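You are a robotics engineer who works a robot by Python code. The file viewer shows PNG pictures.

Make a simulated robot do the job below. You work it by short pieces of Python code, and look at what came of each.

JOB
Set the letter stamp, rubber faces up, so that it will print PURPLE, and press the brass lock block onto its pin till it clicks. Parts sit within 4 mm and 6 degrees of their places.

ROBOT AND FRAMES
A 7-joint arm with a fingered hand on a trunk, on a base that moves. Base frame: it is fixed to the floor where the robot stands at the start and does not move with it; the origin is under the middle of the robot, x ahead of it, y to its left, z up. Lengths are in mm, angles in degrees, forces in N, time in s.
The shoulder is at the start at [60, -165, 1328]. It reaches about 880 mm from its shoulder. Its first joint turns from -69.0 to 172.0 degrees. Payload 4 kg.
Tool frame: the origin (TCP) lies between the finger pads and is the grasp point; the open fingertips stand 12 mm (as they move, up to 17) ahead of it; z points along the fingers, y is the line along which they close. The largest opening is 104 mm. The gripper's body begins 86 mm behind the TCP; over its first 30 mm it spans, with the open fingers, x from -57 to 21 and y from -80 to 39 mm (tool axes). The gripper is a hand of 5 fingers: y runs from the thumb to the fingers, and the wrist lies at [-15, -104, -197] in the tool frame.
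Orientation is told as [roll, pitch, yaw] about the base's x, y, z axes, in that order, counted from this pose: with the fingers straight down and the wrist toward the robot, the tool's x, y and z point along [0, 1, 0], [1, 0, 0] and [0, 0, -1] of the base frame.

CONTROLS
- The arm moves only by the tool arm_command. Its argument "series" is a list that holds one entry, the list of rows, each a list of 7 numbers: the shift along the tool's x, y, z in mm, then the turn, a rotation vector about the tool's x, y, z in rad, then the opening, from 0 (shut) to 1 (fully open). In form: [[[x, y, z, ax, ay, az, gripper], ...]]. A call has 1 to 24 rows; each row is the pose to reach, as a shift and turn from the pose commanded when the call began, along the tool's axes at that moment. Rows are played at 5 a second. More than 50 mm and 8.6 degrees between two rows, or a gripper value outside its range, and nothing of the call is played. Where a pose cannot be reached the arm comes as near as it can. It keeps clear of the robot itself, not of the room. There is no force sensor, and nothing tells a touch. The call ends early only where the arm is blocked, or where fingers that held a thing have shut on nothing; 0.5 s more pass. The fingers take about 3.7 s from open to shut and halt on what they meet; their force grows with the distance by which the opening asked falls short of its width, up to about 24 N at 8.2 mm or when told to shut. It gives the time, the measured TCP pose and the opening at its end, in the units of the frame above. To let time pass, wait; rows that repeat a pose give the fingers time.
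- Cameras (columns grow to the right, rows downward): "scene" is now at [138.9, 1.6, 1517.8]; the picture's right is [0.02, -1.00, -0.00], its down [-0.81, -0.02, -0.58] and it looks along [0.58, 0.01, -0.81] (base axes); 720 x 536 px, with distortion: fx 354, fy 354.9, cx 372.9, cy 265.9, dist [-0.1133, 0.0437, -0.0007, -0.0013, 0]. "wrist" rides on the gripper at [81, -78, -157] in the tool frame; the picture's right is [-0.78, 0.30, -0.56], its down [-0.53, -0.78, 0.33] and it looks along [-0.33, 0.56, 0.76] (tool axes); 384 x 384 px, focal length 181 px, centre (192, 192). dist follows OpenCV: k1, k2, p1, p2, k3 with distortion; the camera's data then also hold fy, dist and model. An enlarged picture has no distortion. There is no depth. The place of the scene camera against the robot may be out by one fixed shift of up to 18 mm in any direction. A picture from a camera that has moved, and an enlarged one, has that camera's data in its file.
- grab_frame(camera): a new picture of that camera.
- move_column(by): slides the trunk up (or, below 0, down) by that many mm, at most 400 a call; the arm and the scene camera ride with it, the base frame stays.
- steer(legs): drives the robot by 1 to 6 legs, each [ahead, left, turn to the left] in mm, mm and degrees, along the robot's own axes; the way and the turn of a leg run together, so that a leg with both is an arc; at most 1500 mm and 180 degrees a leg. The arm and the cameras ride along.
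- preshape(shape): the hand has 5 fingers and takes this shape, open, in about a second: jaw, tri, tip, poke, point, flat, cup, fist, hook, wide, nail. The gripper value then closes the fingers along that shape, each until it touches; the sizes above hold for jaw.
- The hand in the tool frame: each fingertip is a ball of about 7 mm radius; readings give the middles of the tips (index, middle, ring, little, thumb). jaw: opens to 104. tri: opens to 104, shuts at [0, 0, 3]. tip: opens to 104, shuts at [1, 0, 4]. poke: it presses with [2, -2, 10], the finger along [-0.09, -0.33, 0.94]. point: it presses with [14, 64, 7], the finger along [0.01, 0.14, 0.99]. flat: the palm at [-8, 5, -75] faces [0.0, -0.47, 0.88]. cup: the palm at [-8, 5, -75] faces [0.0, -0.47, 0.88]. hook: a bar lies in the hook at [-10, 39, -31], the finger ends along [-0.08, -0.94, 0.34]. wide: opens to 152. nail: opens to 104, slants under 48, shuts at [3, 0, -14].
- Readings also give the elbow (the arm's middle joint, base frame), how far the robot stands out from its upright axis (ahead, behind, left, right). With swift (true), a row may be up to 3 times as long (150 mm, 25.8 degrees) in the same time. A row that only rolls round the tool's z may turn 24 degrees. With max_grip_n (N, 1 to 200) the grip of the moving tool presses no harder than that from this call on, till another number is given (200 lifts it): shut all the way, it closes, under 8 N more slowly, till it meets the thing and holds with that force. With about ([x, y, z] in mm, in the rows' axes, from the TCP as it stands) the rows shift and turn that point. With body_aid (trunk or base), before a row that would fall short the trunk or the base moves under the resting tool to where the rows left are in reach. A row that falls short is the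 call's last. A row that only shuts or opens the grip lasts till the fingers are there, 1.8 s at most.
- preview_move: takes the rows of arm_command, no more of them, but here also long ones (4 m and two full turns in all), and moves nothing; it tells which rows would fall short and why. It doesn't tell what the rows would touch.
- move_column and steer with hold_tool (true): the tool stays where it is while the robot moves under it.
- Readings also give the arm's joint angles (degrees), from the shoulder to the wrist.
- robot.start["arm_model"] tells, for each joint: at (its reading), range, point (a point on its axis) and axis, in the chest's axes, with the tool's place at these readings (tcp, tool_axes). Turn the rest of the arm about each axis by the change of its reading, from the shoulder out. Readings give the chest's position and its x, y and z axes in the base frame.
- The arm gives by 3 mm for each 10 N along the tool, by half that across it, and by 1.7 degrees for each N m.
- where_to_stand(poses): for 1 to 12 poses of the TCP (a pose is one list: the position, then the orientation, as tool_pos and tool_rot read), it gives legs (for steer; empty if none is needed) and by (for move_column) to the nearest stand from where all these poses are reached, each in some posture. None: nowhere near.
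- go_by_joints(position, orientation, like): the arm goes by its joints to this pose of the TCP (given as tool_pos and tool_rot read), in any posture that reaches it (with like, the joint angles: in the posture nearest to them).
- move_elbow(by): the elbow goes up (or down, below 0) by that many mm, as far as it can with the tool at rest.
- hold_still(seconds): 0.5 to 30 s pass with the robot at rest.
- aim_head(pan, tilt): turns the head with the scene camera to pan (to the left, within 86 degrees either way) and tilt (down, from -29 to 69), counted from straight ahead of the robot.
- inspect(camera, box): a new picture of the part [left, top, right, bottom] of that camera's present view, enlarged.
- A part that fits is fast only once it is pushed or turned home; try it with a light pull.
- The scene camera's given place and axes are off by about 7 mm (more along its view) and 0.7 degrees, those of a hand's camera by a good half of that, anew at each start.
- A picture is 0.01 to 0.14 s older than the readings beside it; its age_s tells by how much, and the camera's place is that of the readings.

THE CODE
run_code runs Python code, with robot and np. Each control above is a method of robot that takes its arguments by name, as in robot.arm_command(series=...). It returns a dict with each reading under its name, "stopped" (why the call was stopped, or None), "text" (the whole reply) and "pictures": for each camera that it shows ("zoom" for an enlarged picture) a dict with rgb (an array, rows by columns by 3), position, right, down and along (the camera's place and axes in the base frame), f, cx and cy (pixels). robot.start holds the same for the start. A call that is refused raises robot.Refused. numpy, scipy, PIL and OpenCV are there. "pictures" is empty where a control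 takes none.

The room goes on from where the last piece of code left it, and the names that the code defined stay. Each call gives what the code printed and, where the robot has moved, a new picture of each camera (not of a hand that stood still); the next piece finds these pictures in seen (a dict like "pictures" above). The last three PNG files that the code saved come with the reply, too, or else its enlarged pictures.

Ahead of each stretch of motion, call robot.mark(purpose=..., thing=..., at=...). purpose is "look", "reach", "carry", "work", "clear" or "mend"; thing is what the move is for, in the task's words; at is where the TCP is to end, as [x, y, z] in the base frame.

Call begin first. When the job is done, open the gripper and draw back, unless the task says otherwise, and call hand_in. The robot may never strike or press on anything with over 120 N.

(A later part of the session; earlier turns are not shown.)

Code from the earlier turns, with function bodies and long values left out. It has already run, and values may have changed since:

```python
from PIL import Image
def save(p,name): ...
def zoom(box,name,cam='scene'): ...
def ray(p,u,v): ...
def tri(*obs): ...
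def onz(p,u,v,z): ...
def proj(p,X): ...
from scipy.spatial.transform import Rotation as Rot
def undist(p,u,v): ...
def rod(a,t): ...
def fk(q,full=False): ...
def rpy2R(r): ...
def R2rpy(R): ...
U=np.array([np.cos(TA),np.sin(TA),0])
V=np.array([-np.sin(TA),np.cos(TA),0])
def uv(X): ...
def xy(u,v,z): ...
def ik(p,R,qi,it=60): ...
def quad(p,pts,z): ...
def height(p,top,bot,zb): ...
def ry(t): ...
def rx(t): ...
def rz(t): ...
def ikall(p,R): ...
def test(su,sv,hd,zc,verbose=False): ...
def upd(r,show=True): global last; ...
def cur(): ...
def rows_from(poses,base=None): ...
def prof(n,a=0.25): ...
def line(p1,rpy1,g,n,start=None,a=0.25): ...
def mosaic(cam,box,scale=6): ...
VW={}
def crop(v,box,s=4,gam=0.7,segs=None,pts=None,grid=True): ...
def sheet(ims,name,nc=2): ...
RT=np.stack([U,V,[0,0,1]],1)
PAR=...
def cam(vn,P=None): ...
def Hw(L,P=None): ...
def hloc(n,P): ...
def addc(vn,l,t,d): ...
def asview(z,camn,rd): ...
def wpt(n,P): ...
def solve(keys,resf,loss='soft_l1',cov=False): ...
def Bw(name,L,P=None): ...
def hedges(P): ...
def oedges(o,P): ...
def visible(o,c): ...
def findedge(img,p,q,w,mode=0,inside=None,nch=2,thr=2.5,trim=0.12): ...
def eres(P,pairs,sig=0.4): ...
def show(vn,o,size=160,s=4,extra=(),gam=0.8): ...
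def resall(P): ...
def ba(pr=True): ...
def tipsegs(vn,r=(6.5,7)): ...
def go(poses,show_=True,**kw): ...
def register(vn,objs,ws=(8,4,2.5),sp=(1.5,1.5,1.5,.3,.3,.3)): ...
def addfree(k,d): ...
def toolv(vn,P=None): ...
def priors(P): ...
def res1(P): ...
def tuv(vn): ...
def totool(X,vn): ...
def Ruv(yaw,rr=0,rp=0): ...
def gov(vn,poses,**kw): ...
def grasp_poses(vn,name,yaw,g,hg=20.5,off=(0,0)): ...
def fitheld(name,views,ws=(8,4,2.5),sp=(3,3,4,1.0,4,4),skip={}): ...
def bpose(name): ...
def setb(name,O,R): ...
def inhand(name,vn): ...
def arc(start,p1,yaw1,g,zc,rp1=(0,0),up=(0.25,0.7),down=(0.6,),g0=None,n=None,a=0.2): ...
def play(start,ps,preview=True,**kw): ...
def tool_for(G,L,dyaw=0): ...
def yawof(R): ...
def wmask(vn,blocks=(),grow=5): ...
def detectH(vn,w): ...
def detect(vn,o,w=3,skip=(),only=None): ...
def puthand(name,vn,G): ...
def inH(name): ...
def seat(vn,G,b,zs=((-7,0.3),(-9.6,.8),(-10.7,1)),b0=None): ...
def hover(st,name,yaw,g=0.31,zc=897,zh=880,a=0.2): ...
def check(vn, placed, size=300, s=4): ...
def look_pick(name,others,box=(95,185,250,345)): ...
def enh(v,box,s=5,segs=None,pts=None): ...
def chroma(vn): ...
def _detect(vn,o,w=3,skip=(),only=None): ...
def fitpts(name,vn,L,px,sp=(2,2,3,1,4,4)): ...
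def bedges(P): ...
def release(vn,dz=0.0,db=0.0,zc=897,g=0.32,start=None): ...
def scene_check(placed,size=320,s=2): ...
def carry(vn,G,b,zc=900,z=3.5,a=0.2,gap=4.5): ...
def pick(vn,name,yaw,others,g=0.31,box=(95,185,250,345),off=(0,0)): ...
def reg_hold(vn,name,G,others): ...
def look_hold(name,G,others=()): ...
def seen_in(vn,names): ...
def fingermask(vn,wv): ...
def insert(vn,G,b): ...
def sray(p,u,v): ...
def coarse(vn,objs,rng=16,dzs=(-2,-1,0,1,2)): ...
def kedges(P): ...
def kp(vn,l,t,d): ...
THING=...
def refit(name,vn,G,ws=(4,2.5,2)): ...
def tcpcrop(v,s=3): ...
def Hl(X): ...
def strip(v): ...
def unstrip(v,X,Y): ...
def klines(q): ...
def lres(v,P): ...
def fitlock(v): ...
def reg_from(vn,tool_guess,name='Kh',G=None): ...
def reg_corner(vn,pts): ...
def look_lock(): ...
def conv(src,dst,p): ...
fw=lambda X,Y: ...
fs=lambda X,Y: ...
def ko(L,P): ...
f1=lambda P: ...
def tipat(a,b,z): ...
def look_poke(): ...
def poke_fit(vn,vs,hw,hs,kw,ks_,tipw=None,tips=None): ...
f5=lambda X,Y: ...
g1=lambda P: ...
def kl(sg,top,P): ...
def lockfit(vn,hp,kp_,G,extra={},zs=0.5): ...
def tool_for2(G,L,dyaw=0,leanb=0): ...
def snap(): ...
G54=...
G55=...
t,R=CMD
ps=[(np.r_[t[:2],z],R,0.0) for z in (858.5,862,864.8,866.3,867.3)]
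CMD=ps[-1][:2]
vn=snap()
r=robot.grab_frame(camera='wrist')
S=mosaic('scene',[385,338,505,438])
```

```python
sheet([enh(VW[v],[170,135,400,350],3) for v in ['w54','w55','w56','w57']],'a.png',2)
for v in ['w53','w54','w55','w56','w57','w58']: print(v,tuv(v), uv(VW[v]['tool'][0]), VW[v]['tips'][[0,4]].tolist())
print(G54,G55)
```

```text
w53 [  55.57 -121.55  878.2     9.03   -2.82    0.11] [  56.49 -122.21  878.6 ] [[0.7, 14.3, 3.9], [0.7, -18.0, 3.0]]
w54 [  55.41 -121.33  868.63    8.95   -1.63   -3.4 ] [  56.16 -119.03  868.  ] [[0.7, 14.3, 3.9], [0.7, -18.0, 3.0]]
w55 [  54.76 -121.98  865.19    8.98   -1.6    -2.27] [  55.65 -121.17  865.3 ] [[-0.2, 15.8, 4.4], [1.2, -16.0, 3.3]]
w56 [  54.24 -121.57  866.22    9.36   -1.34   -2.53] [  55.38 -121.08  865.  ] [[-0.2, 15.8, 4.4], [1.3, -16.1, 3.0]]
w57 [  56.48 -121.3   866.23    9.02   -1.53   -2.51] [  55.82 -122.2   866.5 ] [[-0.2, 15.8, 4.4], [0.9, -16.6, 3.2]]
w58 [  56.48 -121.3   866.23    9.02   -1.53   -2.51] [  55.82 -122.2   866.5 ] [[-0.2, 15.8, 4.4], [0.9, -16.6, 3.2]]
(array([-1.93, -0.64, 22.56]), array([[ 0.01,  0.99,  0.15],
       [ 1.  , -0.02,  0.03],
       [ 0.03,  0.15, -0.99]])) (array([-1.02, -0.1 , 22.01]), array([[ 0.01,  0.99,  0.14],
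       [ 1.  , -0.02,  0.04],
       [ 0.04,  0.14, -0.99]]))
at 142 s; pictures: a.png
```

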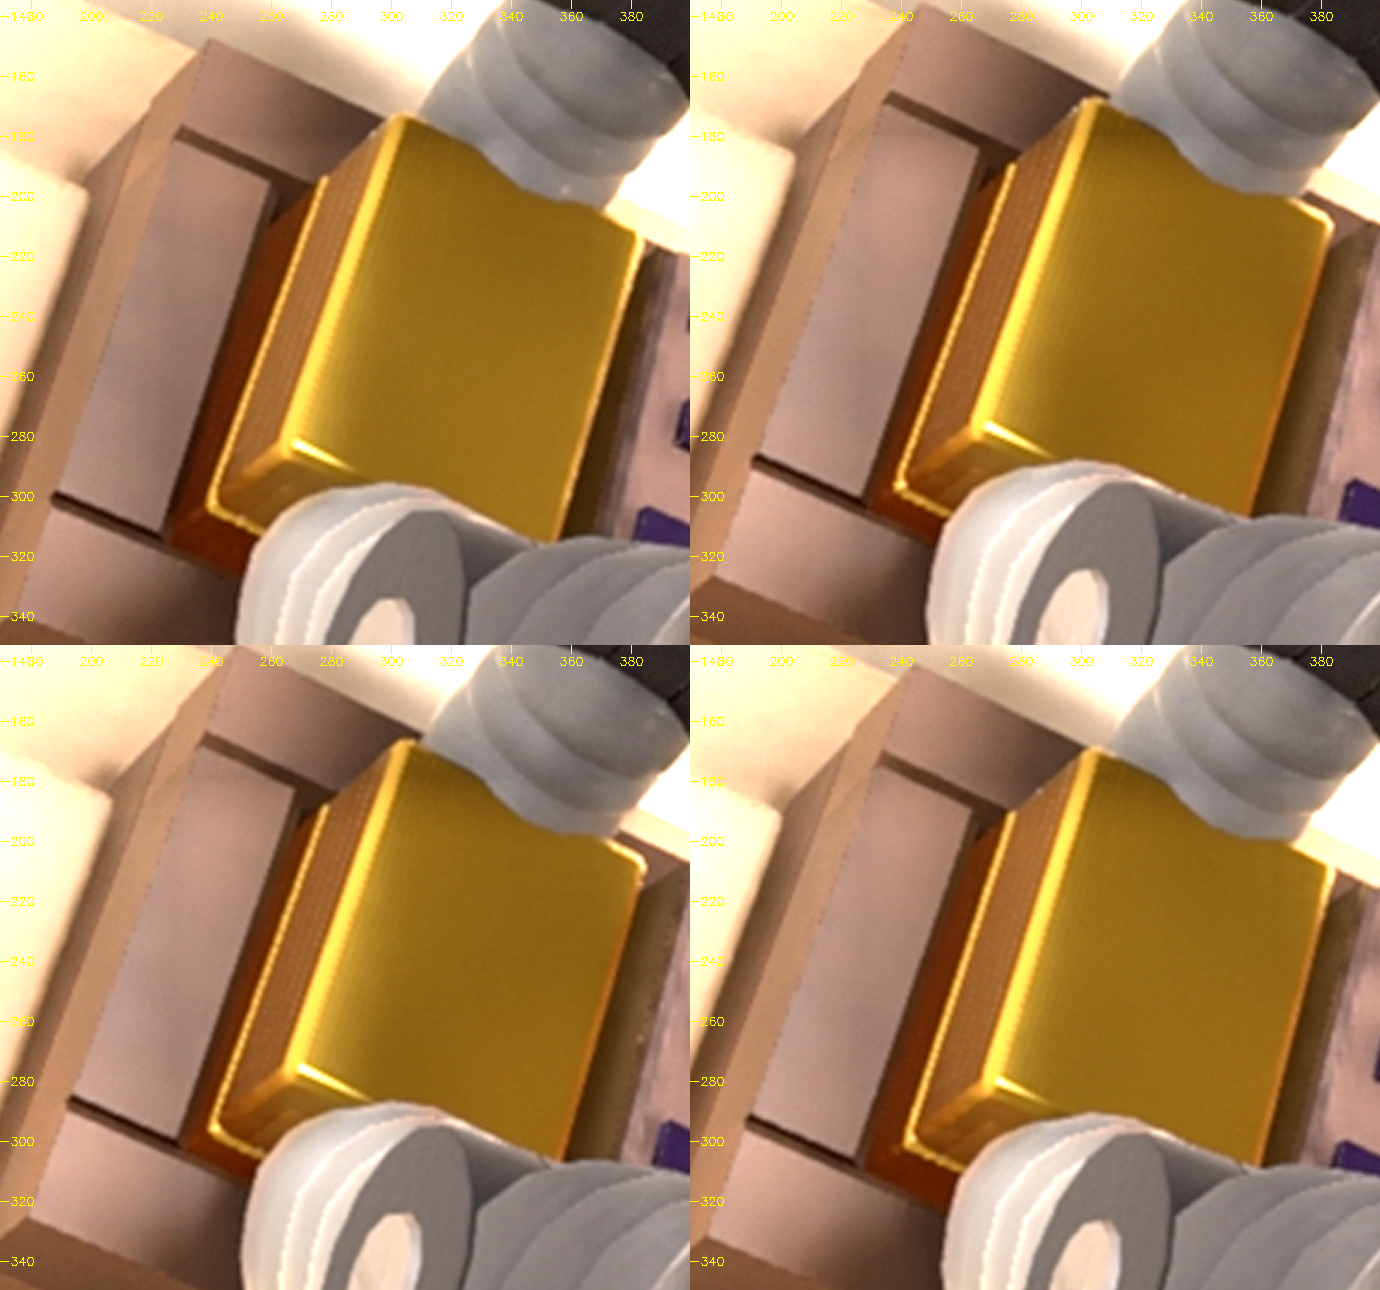

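```python
t,R=CMD
ps=[(np.r_[t[:2],z],R,0.0) for z in (869.5,872.3)]
robot.mark(purpose='mend',thing='brass lock block',at=[float(t[0]),float(t[1]),897.0])
if play(CMD,ps): CMD=ps[-1][:2]
vn=snap();print(vn)
```

```text
stopped None t 142.6 pos [609.1, 220.7, 872.1] uv [  56.27 -121.98  872.1 ] rot [8.9, -1.6, -28.5] w 15.9
  q [-11.6, 13.3, -35.3, 115.7, -34.3, -88.0, 88.0] elbow uv [ -87. -480. 1032.] chest [232.5, 173.6, 1364.0] tips [[-0.2, 15.8, 4.4], [-7.8, -3.6, -58.4], [-24.9, -5.0, -64.8], [-36.6, -5.2, -70.0], [0.9, -16.6, 3.2]]
   ["joints allow a turn about the tool's z of: [60.0, -130.0]"]
cmd [  55.06 -121.22  872.3 ] [0.0012, -0.0012, 1.0]
w59
at 143 s; pictures: scene, wrist, b.png
```

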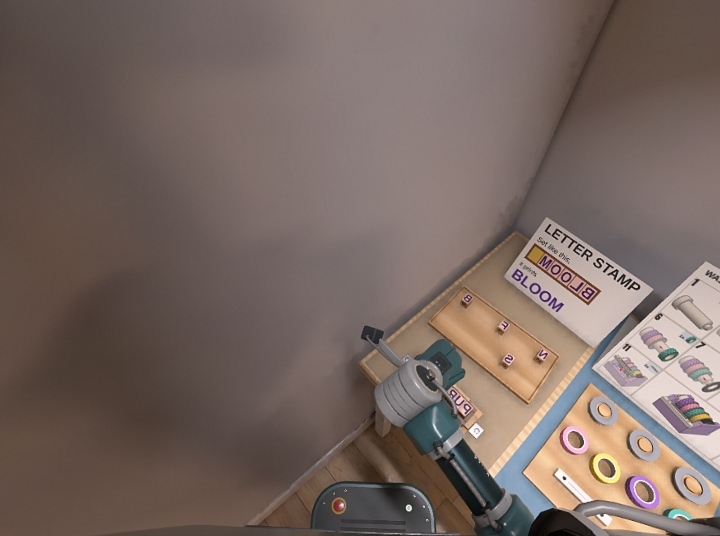

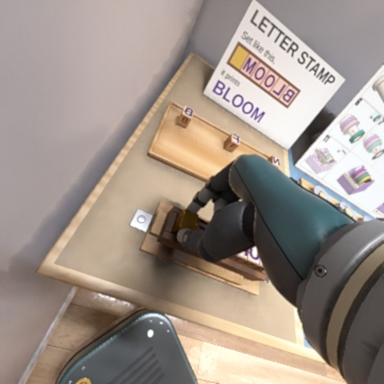

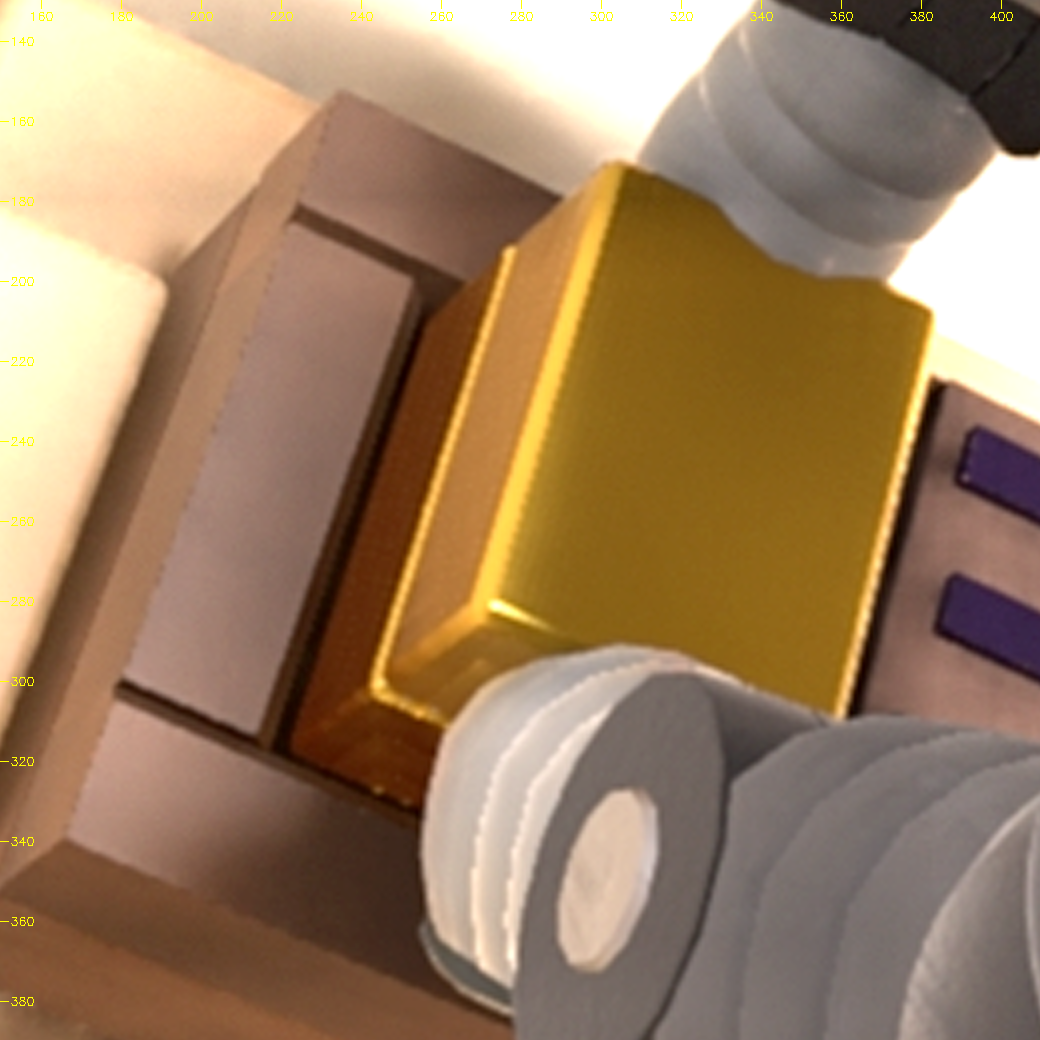

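```python
hp={'o_BL':(341,91),'o_FL':(70,841),'eo_BL':(292,223),'eo_FL':(122,680),'ei_BL':(413,281),'ei_FL':(257,737)}
kp={'tBL':(617,164),'tBR':(930,315),'tFL':(490,608),'sBL':(510,248),'sFL':(379,688)}
G59=lockfit('w59',hp,kp,G55,zs=3)
setb('hE',Hw([0,35.3,-10.81]),RT@rz(np.radians(PAR['H'][2])))
Image.fromarray(show('w59','Kh',300,4,['H','hE'],0.5)).save('a.png')
```

```text
tool [  55.05 -121.47  872.82    8.99   -1.51   -2.27] cmd [  55.06 -121.22  872.3 ] [  8.97  -1.77 -27.85] 2.2
[ 0.1 -0.2  1.4 -0.5 -0.   0.5 -0.8  1.  -0.5 -0.8 -1.2  0.5  0.4] [0.58 0.35 0.32 0.93 0.62 0.6 ]
in hand: bottom [-1.97  0.19 23.16] grip pt [0.68 1.21 2.86] up [  7.42   2.87 -56.75] x [ 2.92 57.13  3.27]
Kh in holder: bottom a,b,z [ 0.75 54.44 -3.82] yaw 1.28 lean a,b [ 1.31 -1.59]
feet [[12.3, 63.58, -3.83], [-11.19, 63.05, -3.31], [-10.8, 45.31, -3.81], [12.69, 45.83, -4.33]]
at 143 s; pictures: a.png
```

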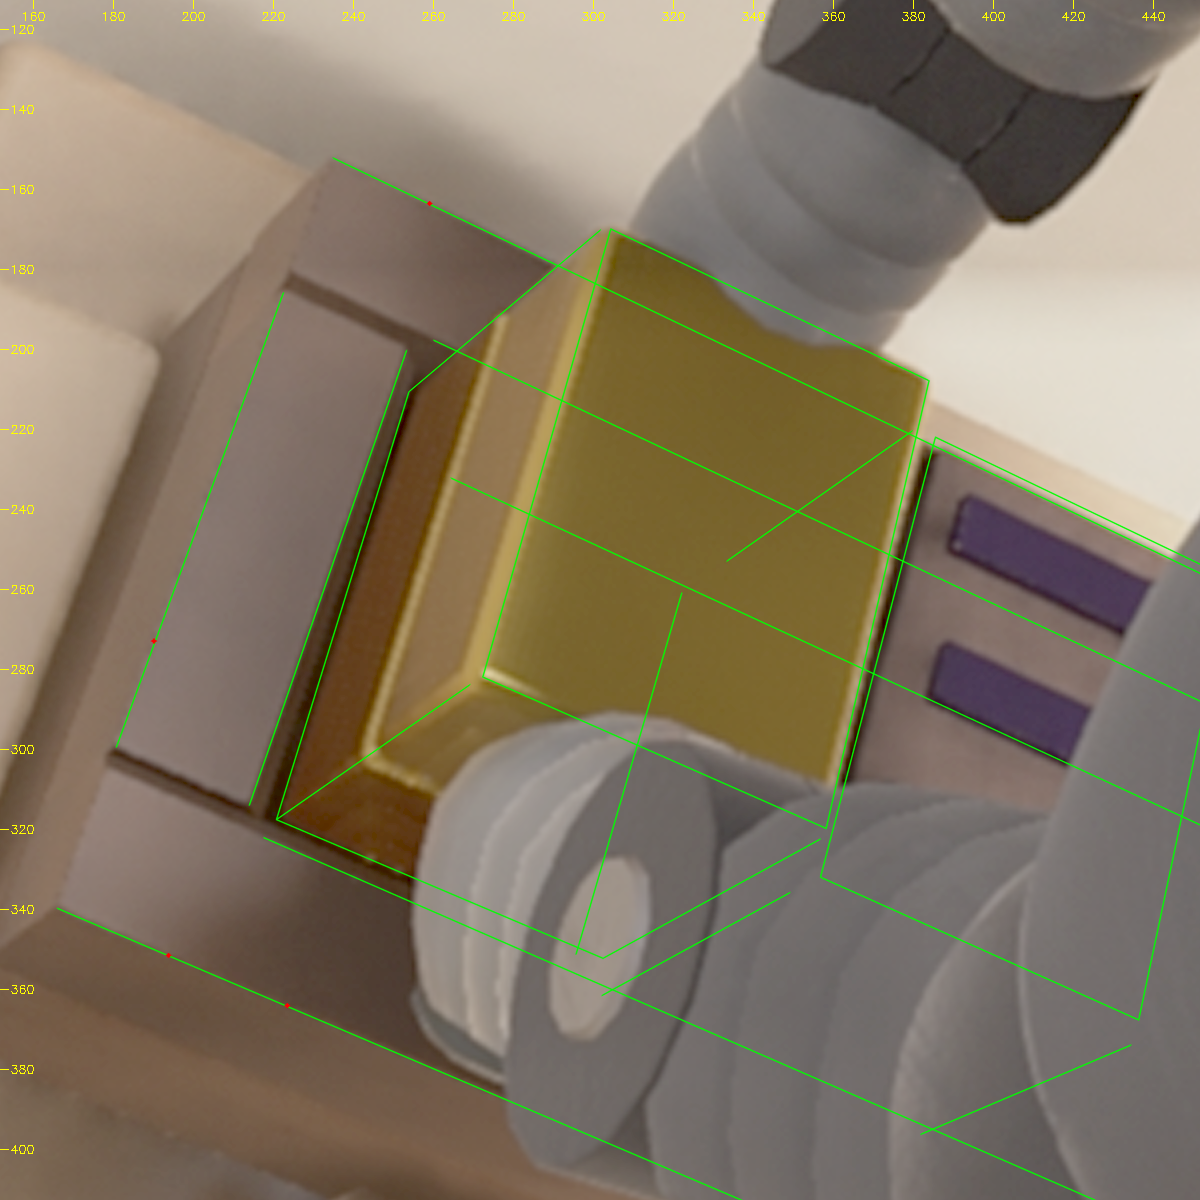

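```python
t,R=CMD
ps=[(np.r_[t[:2],z],R,0.0) for z in (877,885,894,899)]
robot.mark(purpose='mend',thing='brass lock block',at=[float(t[0]),float(t[1]),899.0])
if play(CMD,ps): CMD=ps[-1][:2]
vn=snap();print(vn)
Image.fromarray(crop(VW[vn],[80,140,420,460],3.5,0.5)).save('a.png')
```

```text
stopped None t 143.8 pos [608.8, 221.1, 899.2] uv [  55.82 -121.75  899.2 ] rot [9.0, -1.6, -28.6] w 15.9
  q [-10.6, 13.5, -35.6, 120.0, -33.8, -92.3, 85.7] elbow uv [ -81. -476. 1032.] chest [232.7, 173.6, 1364.0] tips [[-0.2, 15.8, 4.4], [-8.2, -3.0, -58.9], [-24.9, -5.0, -64.8], [-36.6, -5.2, -70.0], [1.5, -16.6, 2.8]]
   ["joints allow a turn about the tool's z of: [50.0, -130.0]"]
cmd [  55.06 -121.22  899.  ] [0.0014, -0.0013, 1.0]
w60
at 144 s; pictures: scene, wrist, b.png, a.png
```

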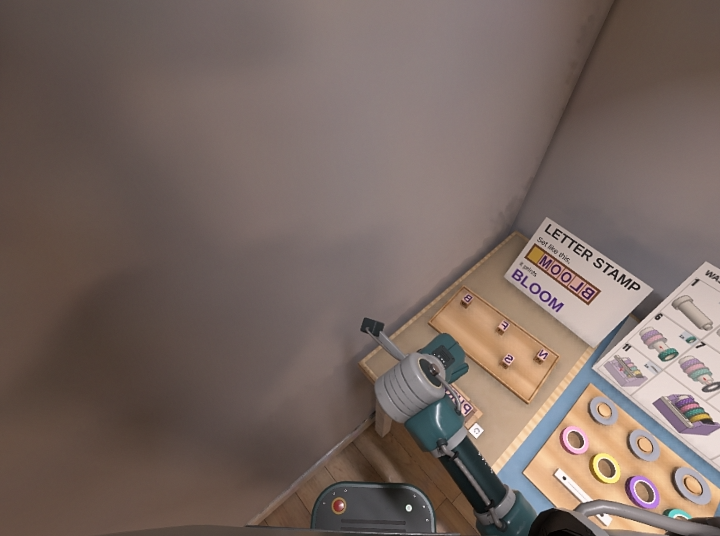

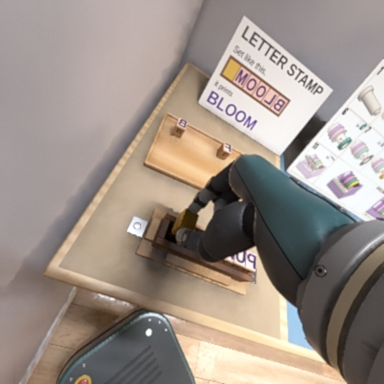

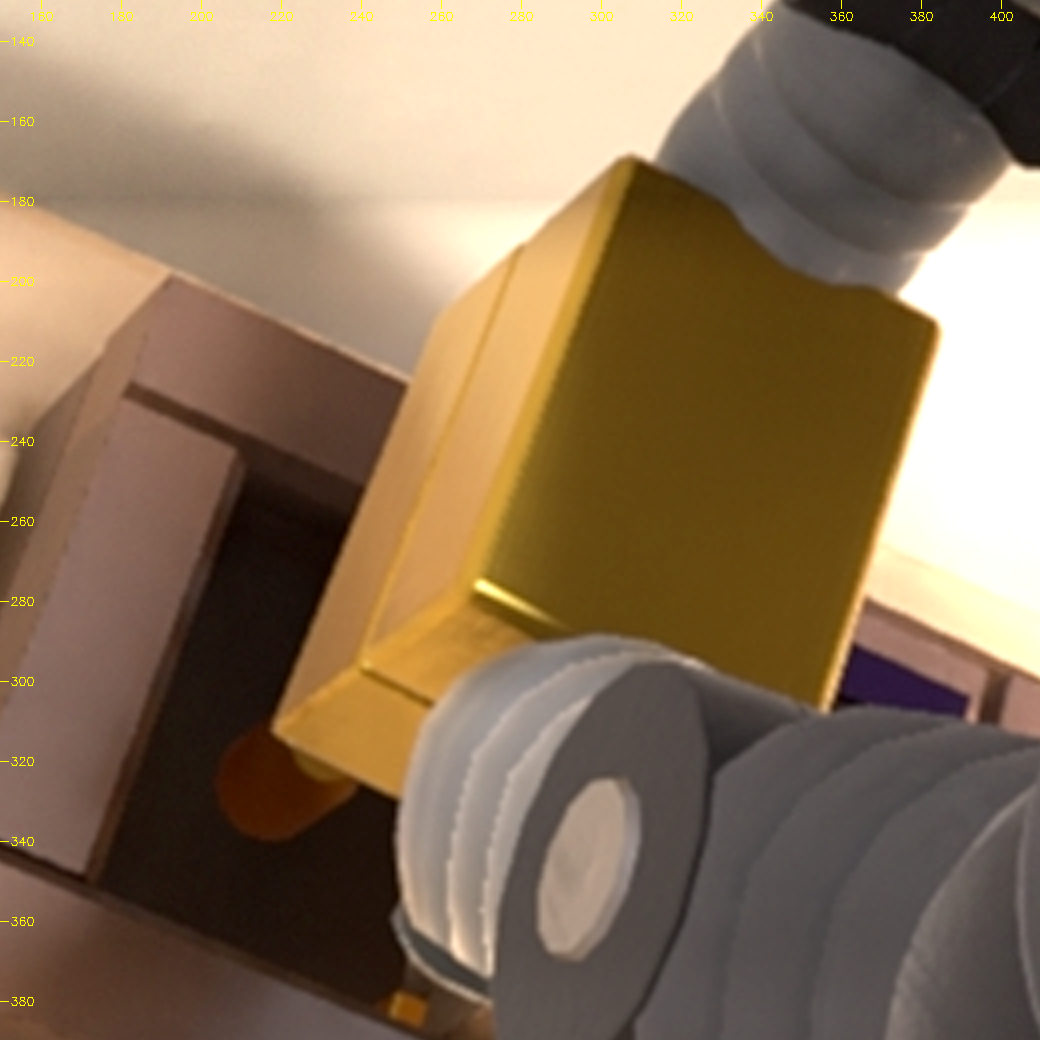

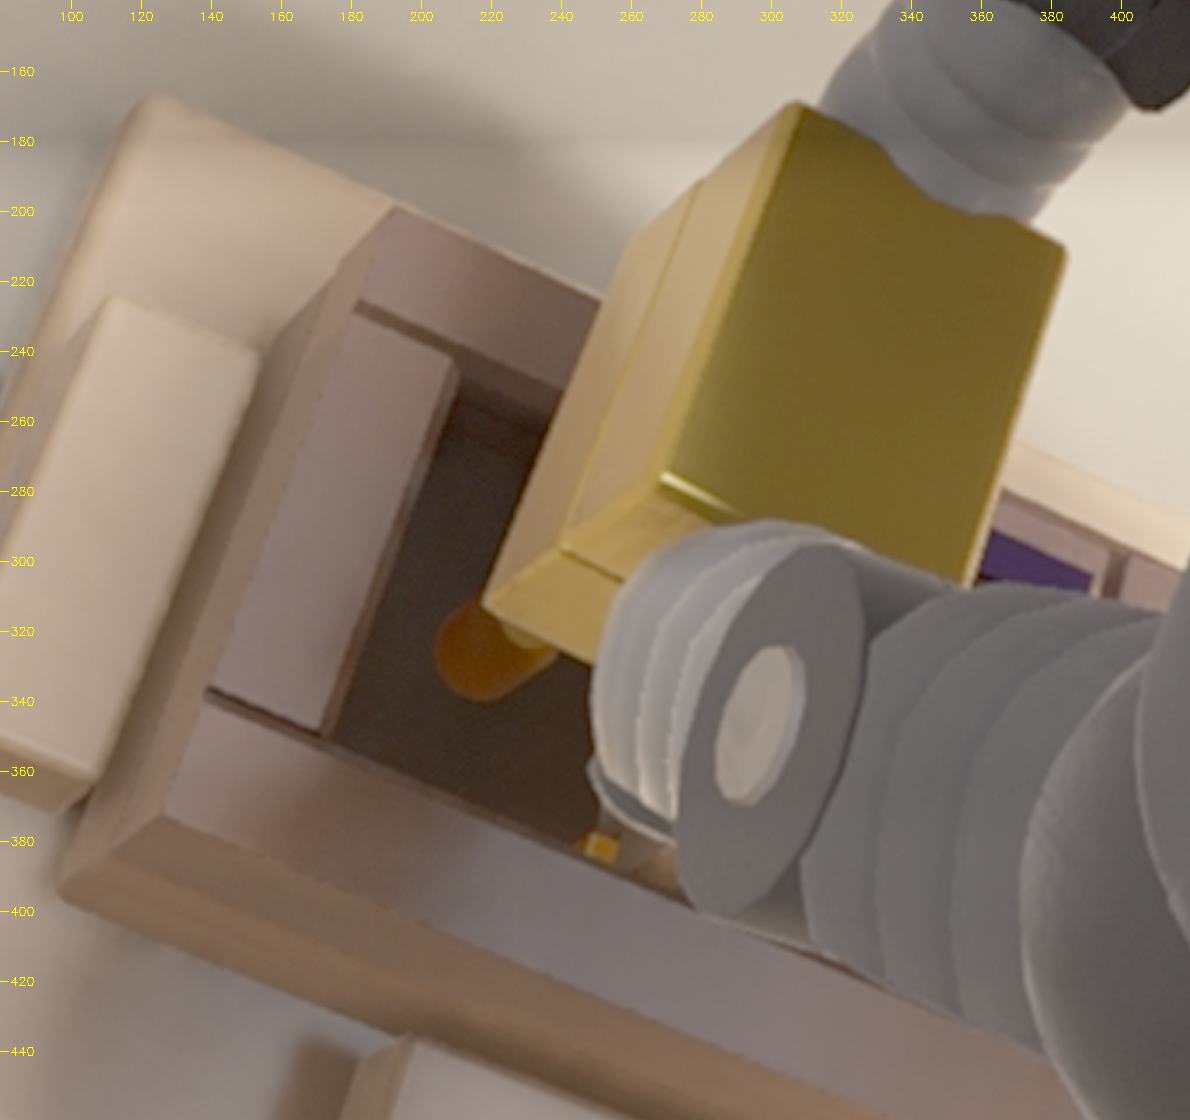

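```python
hp={'o_BL':(170,275),'eo_BL':(122,396),'ei_BL':(235,451),'ei_FL':(84,873)}
ex={'o_FL':(80+(165-1.25)/3.5,140+(815-1.25)/3.5),'eo_FL':(80+(209-1.25)/3.5,140+(686-1.25)/3.5)}
kp={'tBL':(629,158),'tBR':(936,325),'tFL':(480,586),'sBL':(521,247),'sFL':(364,667),'bBL':(436,322),'bFL':(272,733)}
for zs in (3,.5):
    G60=lockfit('w60',hp,kp,G55,ex,zs=zs)
Image.fromarray(show('w60','Kh',340,3.5,['H','hE'],0.5)).save('a.png')
for v in ['w53','w54','w55','w59','w60']:
    t,R=toolv(v);print(v,uv(t)-uv(VW[v]['tool'][0]), R2rpy(R)-R2rpy(VW[v]['tool'][1]))
for L in ([0,55.2,3],[0,55.2,-6.5],[0,54.95,-10.81]):
    t,R=tool_for2(G60,L,-0.5,0);print(uv(t),R2rpy(R))
```

```text
tool [  55.17 -121.31  899.21    9.04   -1.56   -2.32] cmd [  55.06 -121.22  899.  ] [  8.97  -1.77 -27.85] 2.0
[ 0.1 -0.1  1.7  0.3 -1.4  0.1 -0.1 -0.   0.5 -0.4 -2.  -0.   0.6  0.2 -1.1  0.7  0.4] [0.38 0.23 0.28 0.73 0.45 0.35]
in hand: bottom [-1.97  0.22 23.29] grip pt [0.82 1.39 3.01] up [  7.79   3.28 -56.67] x [-0.71 57.21  3.22]
Kh in holder: bottom a,b,z [ 0.93 54.65 22.46] yaw -2.36 lean a,b [ 1.67 -1.27]
feet [[13.03, 63.03, 22.29], [-10.44, 64.0, 23.0], [-11.18, 46.26, 22.63], [12.29, 45.29, 21.92]]
tool [  55.17 -121.31  899.21    9.04   -1.56   -2.32] cmd [  55.06 -121.22  899.  ] [  8.97  -1.77 -27.85] 2.0
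[ 0.4 -0.6  2.5  0.2 -1.5  0.1  0.  -0.3  0.3 -0.1 -1.9 -0.   0.3  0.7 -0.7  0.3  1. ] [0.28 0.18 0.27 0.51 0.45 0.35]
in hand: bottom [-1.64 -0.18 22.48] grip pt [1.17 1.01 2.21] up [  7.86   3.34 -56.66] x [-0.79 57.2   3.26]
Kh in holder: bottom a,b,z [ 0.51 54.85 23.29] yaw -2.43 lean a,b [ 1.73 -1.21]
feet [[12.63, 63.23, 23.1], [-10.84, 64.22, 23.83], [-11.6, 46.48, 23.48], [11.86, 45.49, 22.75]]
w53 [-0.91  0.66 -0.4 ] [0.03 0.08 0.21]
w54 [-0.75 -2.3   0.63] [ 0.15 -0.03  0.1 ]
w55 [-0.89 -0.81 -0.11] [-0.22 -0.1   0.23]
w59 [-1.22  0.51  0.72] [0.09 0.09 0.23]
w60 [-0.65  0.44  0.01] [0.04 0.04 0.28]
[  54.03 -120.53  878.93] [  7.9   -3.34 -26.33]
[  54.03 -120.53  869.43] [  7.9   -3.34 -26.33]
[  54.03 -120.78  865.12] [  7.9   -3.34 -26.33]
at 144 s; pictures: a.png
```

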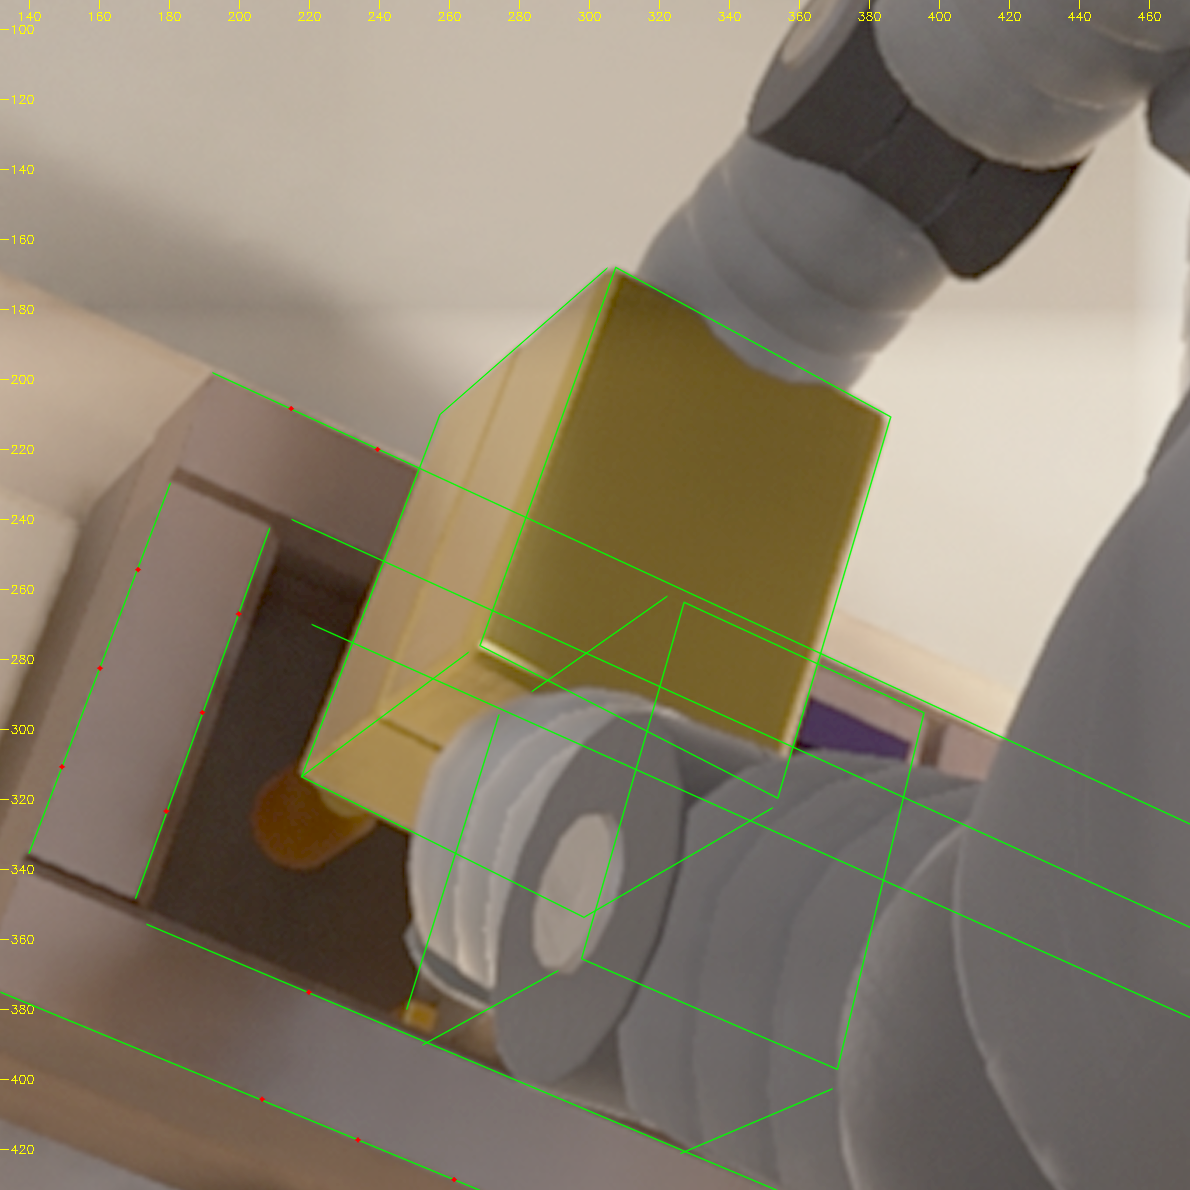

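```python
G60=lockfit('w60',hp,kp,G55,ex,zs=.8)
t1,R1=tool_for2(G60,[0.05,55.15,3.0],-0.7,-0.3);print(uv(t1),R2rpy(R1))
from scipy.spatial.transform import Slerp
def lerp(A,B,ks,g):
    S=Slerp([0,1],Rot.from_matrix([A[1],B[1]]))
    return [(A[0]+(B[0]-A[0])*np.array([min(1,1.6*k),min(1,1.6*k),k]),S(min(1,1.6*k)).as_matrix(),g) for k in ks]
R1=Ruv(R2rpy(R1)[2]+26+0.1,R2rpy(R1)[0],R2rpy(R1)[1]+0.2)
ps=lerp(CMD,(t1,R1),[.15,.45,.78,1],0.0)
robot.mark(purpose='carry',thing='brass lock block',at=[float(t1[0]),float(t1[1]),865.3])
if play(CMD,ps): CMD=ps[-1][:2]
vn=snap();print(vn)
```

```text
tool [  55.17 -121.31  899.21    9.04   -1.56   -2.32] cmd [  55.06 -121.22  899.  ] [  8.97  -1.77 -27.85] 2.0
[ 0.3 -0.4  2.2  0.2 -1.5  0.1 -0.  -0.2  0.4 -0.2 -1.9 -0.   0.4  0.5 -0.9  0.5  1. ] [0.33 0.21 0.28 0.63 0.45 0.35]
in hand: bottom [-1.77 -0.02 22.81] grip pt [1.03 1.16 2.53] up [  7.83   3.32 -56.67] x [-0.76 57.2   3.24]
Kh in holder: bottom a,b,z [ 0.68 54.77 22.96] yaw -2.4 lean a,b [ 1.71 -1.23]
feet [[12.79, 63.15, 22.78], [-10.68, 64.13, 23.5], [-11.43, 46.39, 23.14], [12.04, 45.41, 22.42]]
[  53.9  -120.6   879.25] [  8.17  -3.32 -26.57]
stopped None t 144.9 pos [608.6, 221.7, 878.8] uv [  55.38 -121.3   878.8 ] rot [8.1, -3.0, -27.0] w 15.9
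  q [-11.0, 14.0, -36.8, 116.5, -35.4, -89.0, 86.9] elbow uv [ -81. -482. 1034.] chest [232.5, 173.6, 1364.0] tips [[-0.2, 15.8, 4.4], [-8.2, -3.0, -58.9], [-24.9, -5.0, -64.8], [-36.6, -5.2, -70.0], [1.5, -16.6, 2.8]]
   ["joints allow a turn about the tool's z of: [60.0, -130.0]"]
cmd [  53.9  -120.6   879.25] [0.0013, -0.0012, 1.0]
w61
at 145 s; pictures: scene, wrist, b.png
```

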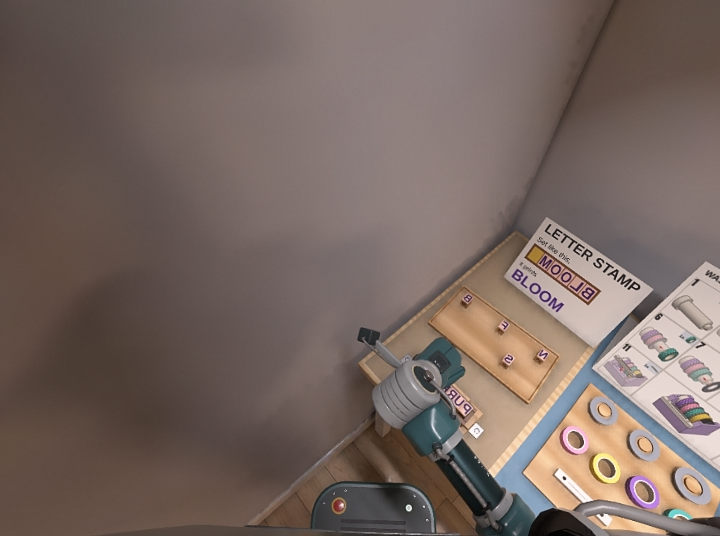

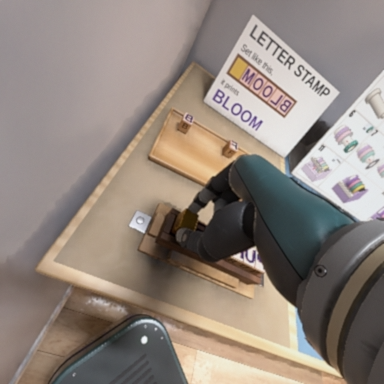

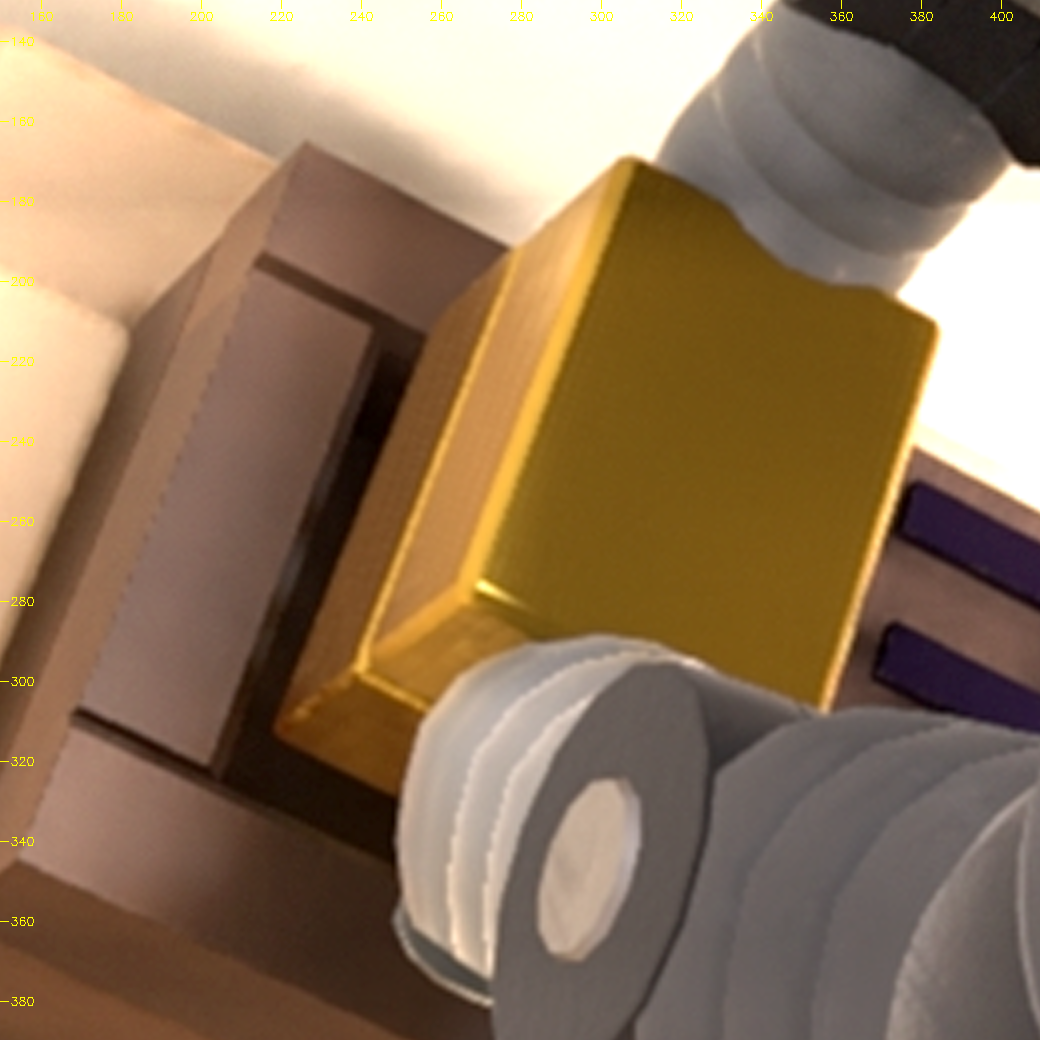

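```python
hp={'o_BL':(305,141),'o_FL':(20,859),'eo_BL':(251,267),'eo_FL':(77,708),'ei_BL':(370,325),'ei_FL':(208,766)}
G61=lockfit('w61',hp,kp,G60,zs=.3)
Image.fromarray(show('w61','Kh',300,4,['H','hE'],0.5)).save('a.png')
```

```text
tool [  54.71 -121.12  879.19    8.1    -3.1    -0.66] cmd [  53.9  -120.6   879.25] [  8.17  -3.12 -26.47] 1.5
[ 0.3 -0.4  2.1  0.2 -1.4  0.1 -0.1 -0.1  0.4 -0.3 -1.9 -0.   0.5  0.4 -0.1  0.1  0.4] [0.19 0.15 0.28 0.3  0.44 0.35]
in hand: bottom [-1.82  0.04 22.93] grip pt [0.97 1.22 2.66] up [  7.81   3.32 -56.67] x [-0.74 57.2   3.25]
Kh in holder: bottom a,b,z [ 0.85 54.57  2.8 ] yaw -0.78 lean a,b [ 0.22 -0.26]
feet [[12.71, 63.29, 2.79], [-10.78, 63.61, 2.88], [-11.02, 45.85, 2.8], [12.47, 45.53, 2.71]]
at 145 s; pictures: a.png
```

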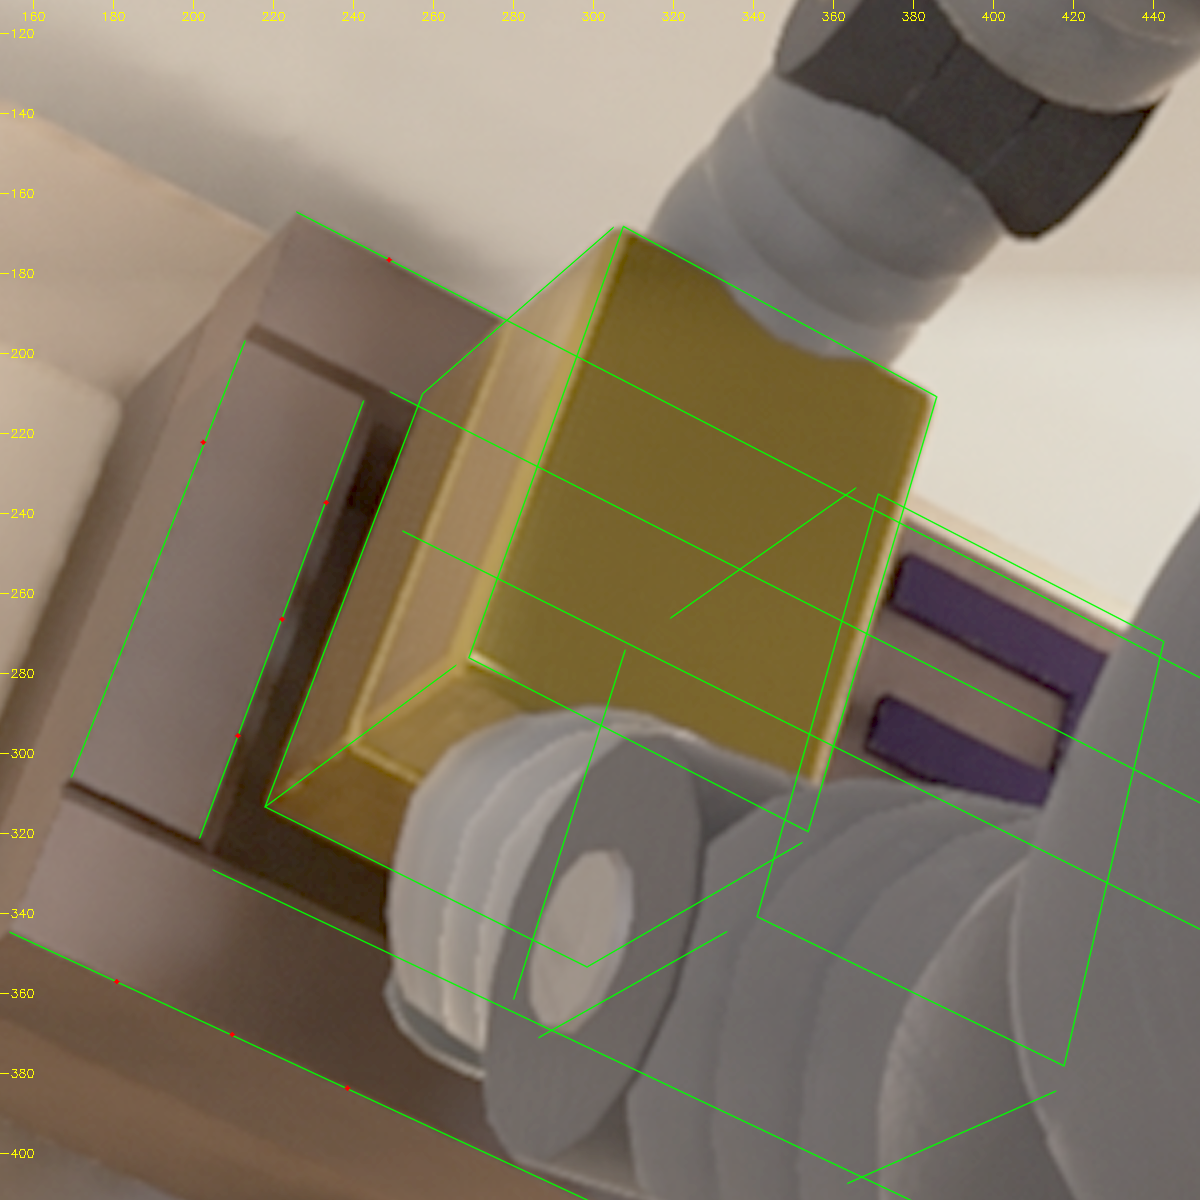

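```python
t,R=CMD;t2=t-0.8*U+0.7*V
ps=[(np.r_[t2[:2],z],R,0.0) for z in (877.6,875,872,869.0)]
robot.mark(purpose='carry',thing='brass lock block',at=[float(t2[0]),float(t2[1]),865.5])
if play(CMD,ps): CMD=ps[-1][:2]
vn=snap();print(vn)
```

```text
stopped None t 146.0 pos [607.8, 223.2, 868.7] uv [  54.  -120.3  868.7] rot [8.1, -3.2, -27.0] w 15.9
  q [-11.3, 13.7, -37.0, 114.7, -35.9, -87.5, 88.1] elbow uv [ -86. -478. 1034.] chest [232.5, 173.5, 1364.0] tips [[-0.2, 15.8, 4.4], [-8.2, -3.0, -58.9], [-24.9, -5.0, -64.8], [-36.6, -5.2, -70.0], [0.4, -16.5, 3.3]]
   ["joints allow a turn about the tool's z of: [60.0, -130.0]"]
cmd [  53.1 -119.9  869. ] [0.0013, -0.0013, 1.0]
w62
at 146 s; pictures: scene, wrist, b.png
```

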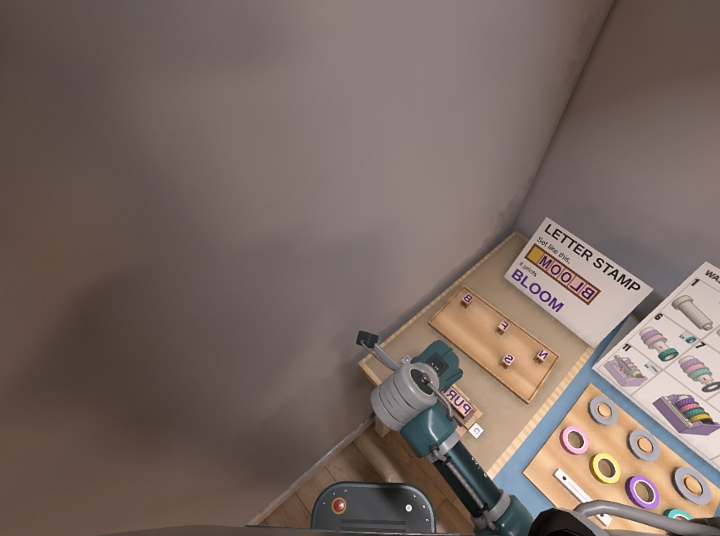

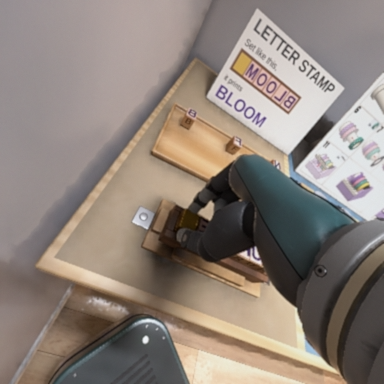

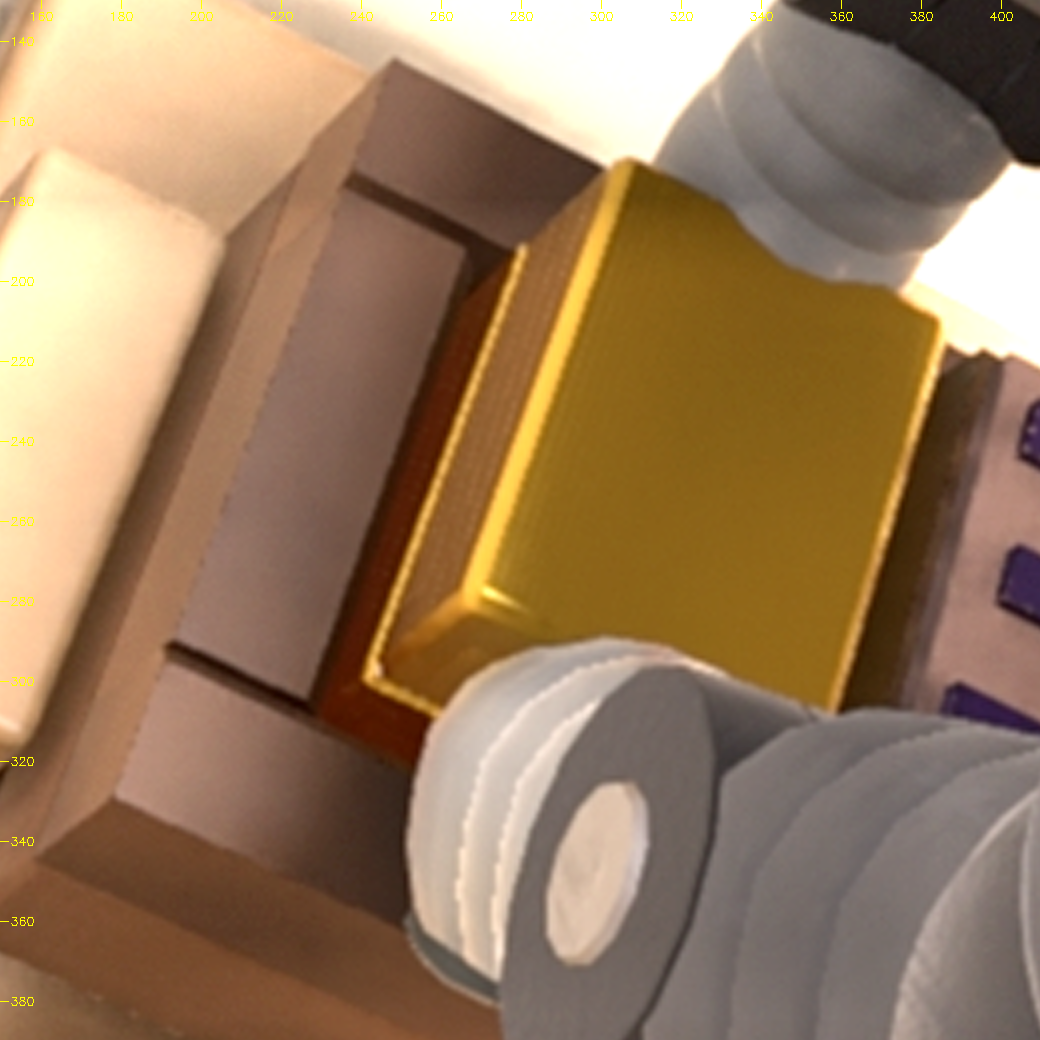

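```python
hp={'o_BL':(394,58),'o_FL':(116,797),'eo_BL':(341,187),'eo_FL':(170,640),'ei_BL':(464,248),'ei_FL':(306,699)}
kp={'tBL':(626,160),'tBR':(939,323),'tFL':(483,592),'sBL':(521,246),'sFL':(370,680)}
G62=lockfit('w62',hp,kp,G61,zs=.4)
Image.fromarray(show('w62','Kh',300,4,['H','hE'],0.5)).save('a.png')
```

```text
tool [  54.07 -120.57  868.75    8.17   -3.26   -1.05] cmd [  53.1 -119.9  869. ] [  8.17  -3.12 -26.47] 1.8
[ 0.3 -0.1  0.7 -0.3 -0.4  0.8 -1.1  1.2  0.3 -2.2 -0.1 -0.  -0.1] [0.32 0.26 0.33 0.37 0.64 0.59]
in hand: bottom [-1.97  0.01 22.91] grip pt [0.83 1.19 2.64] up [  7.83   3.31 -56.67] x [ 0.4 57.2  3.4]
Kh in holder: bottom a,b,z [ 0.24 54.99 -7.63] yaw -0.02 lean a,b [ 0.05 -0.31]
feet [[11.99, 63.87, -7.59], [-11.51, 63.87, -7.57], [-11.51, 46.11, -7.66], [11.99, 46.11, -7.69]]
at 146 s; pictures: a.png
```

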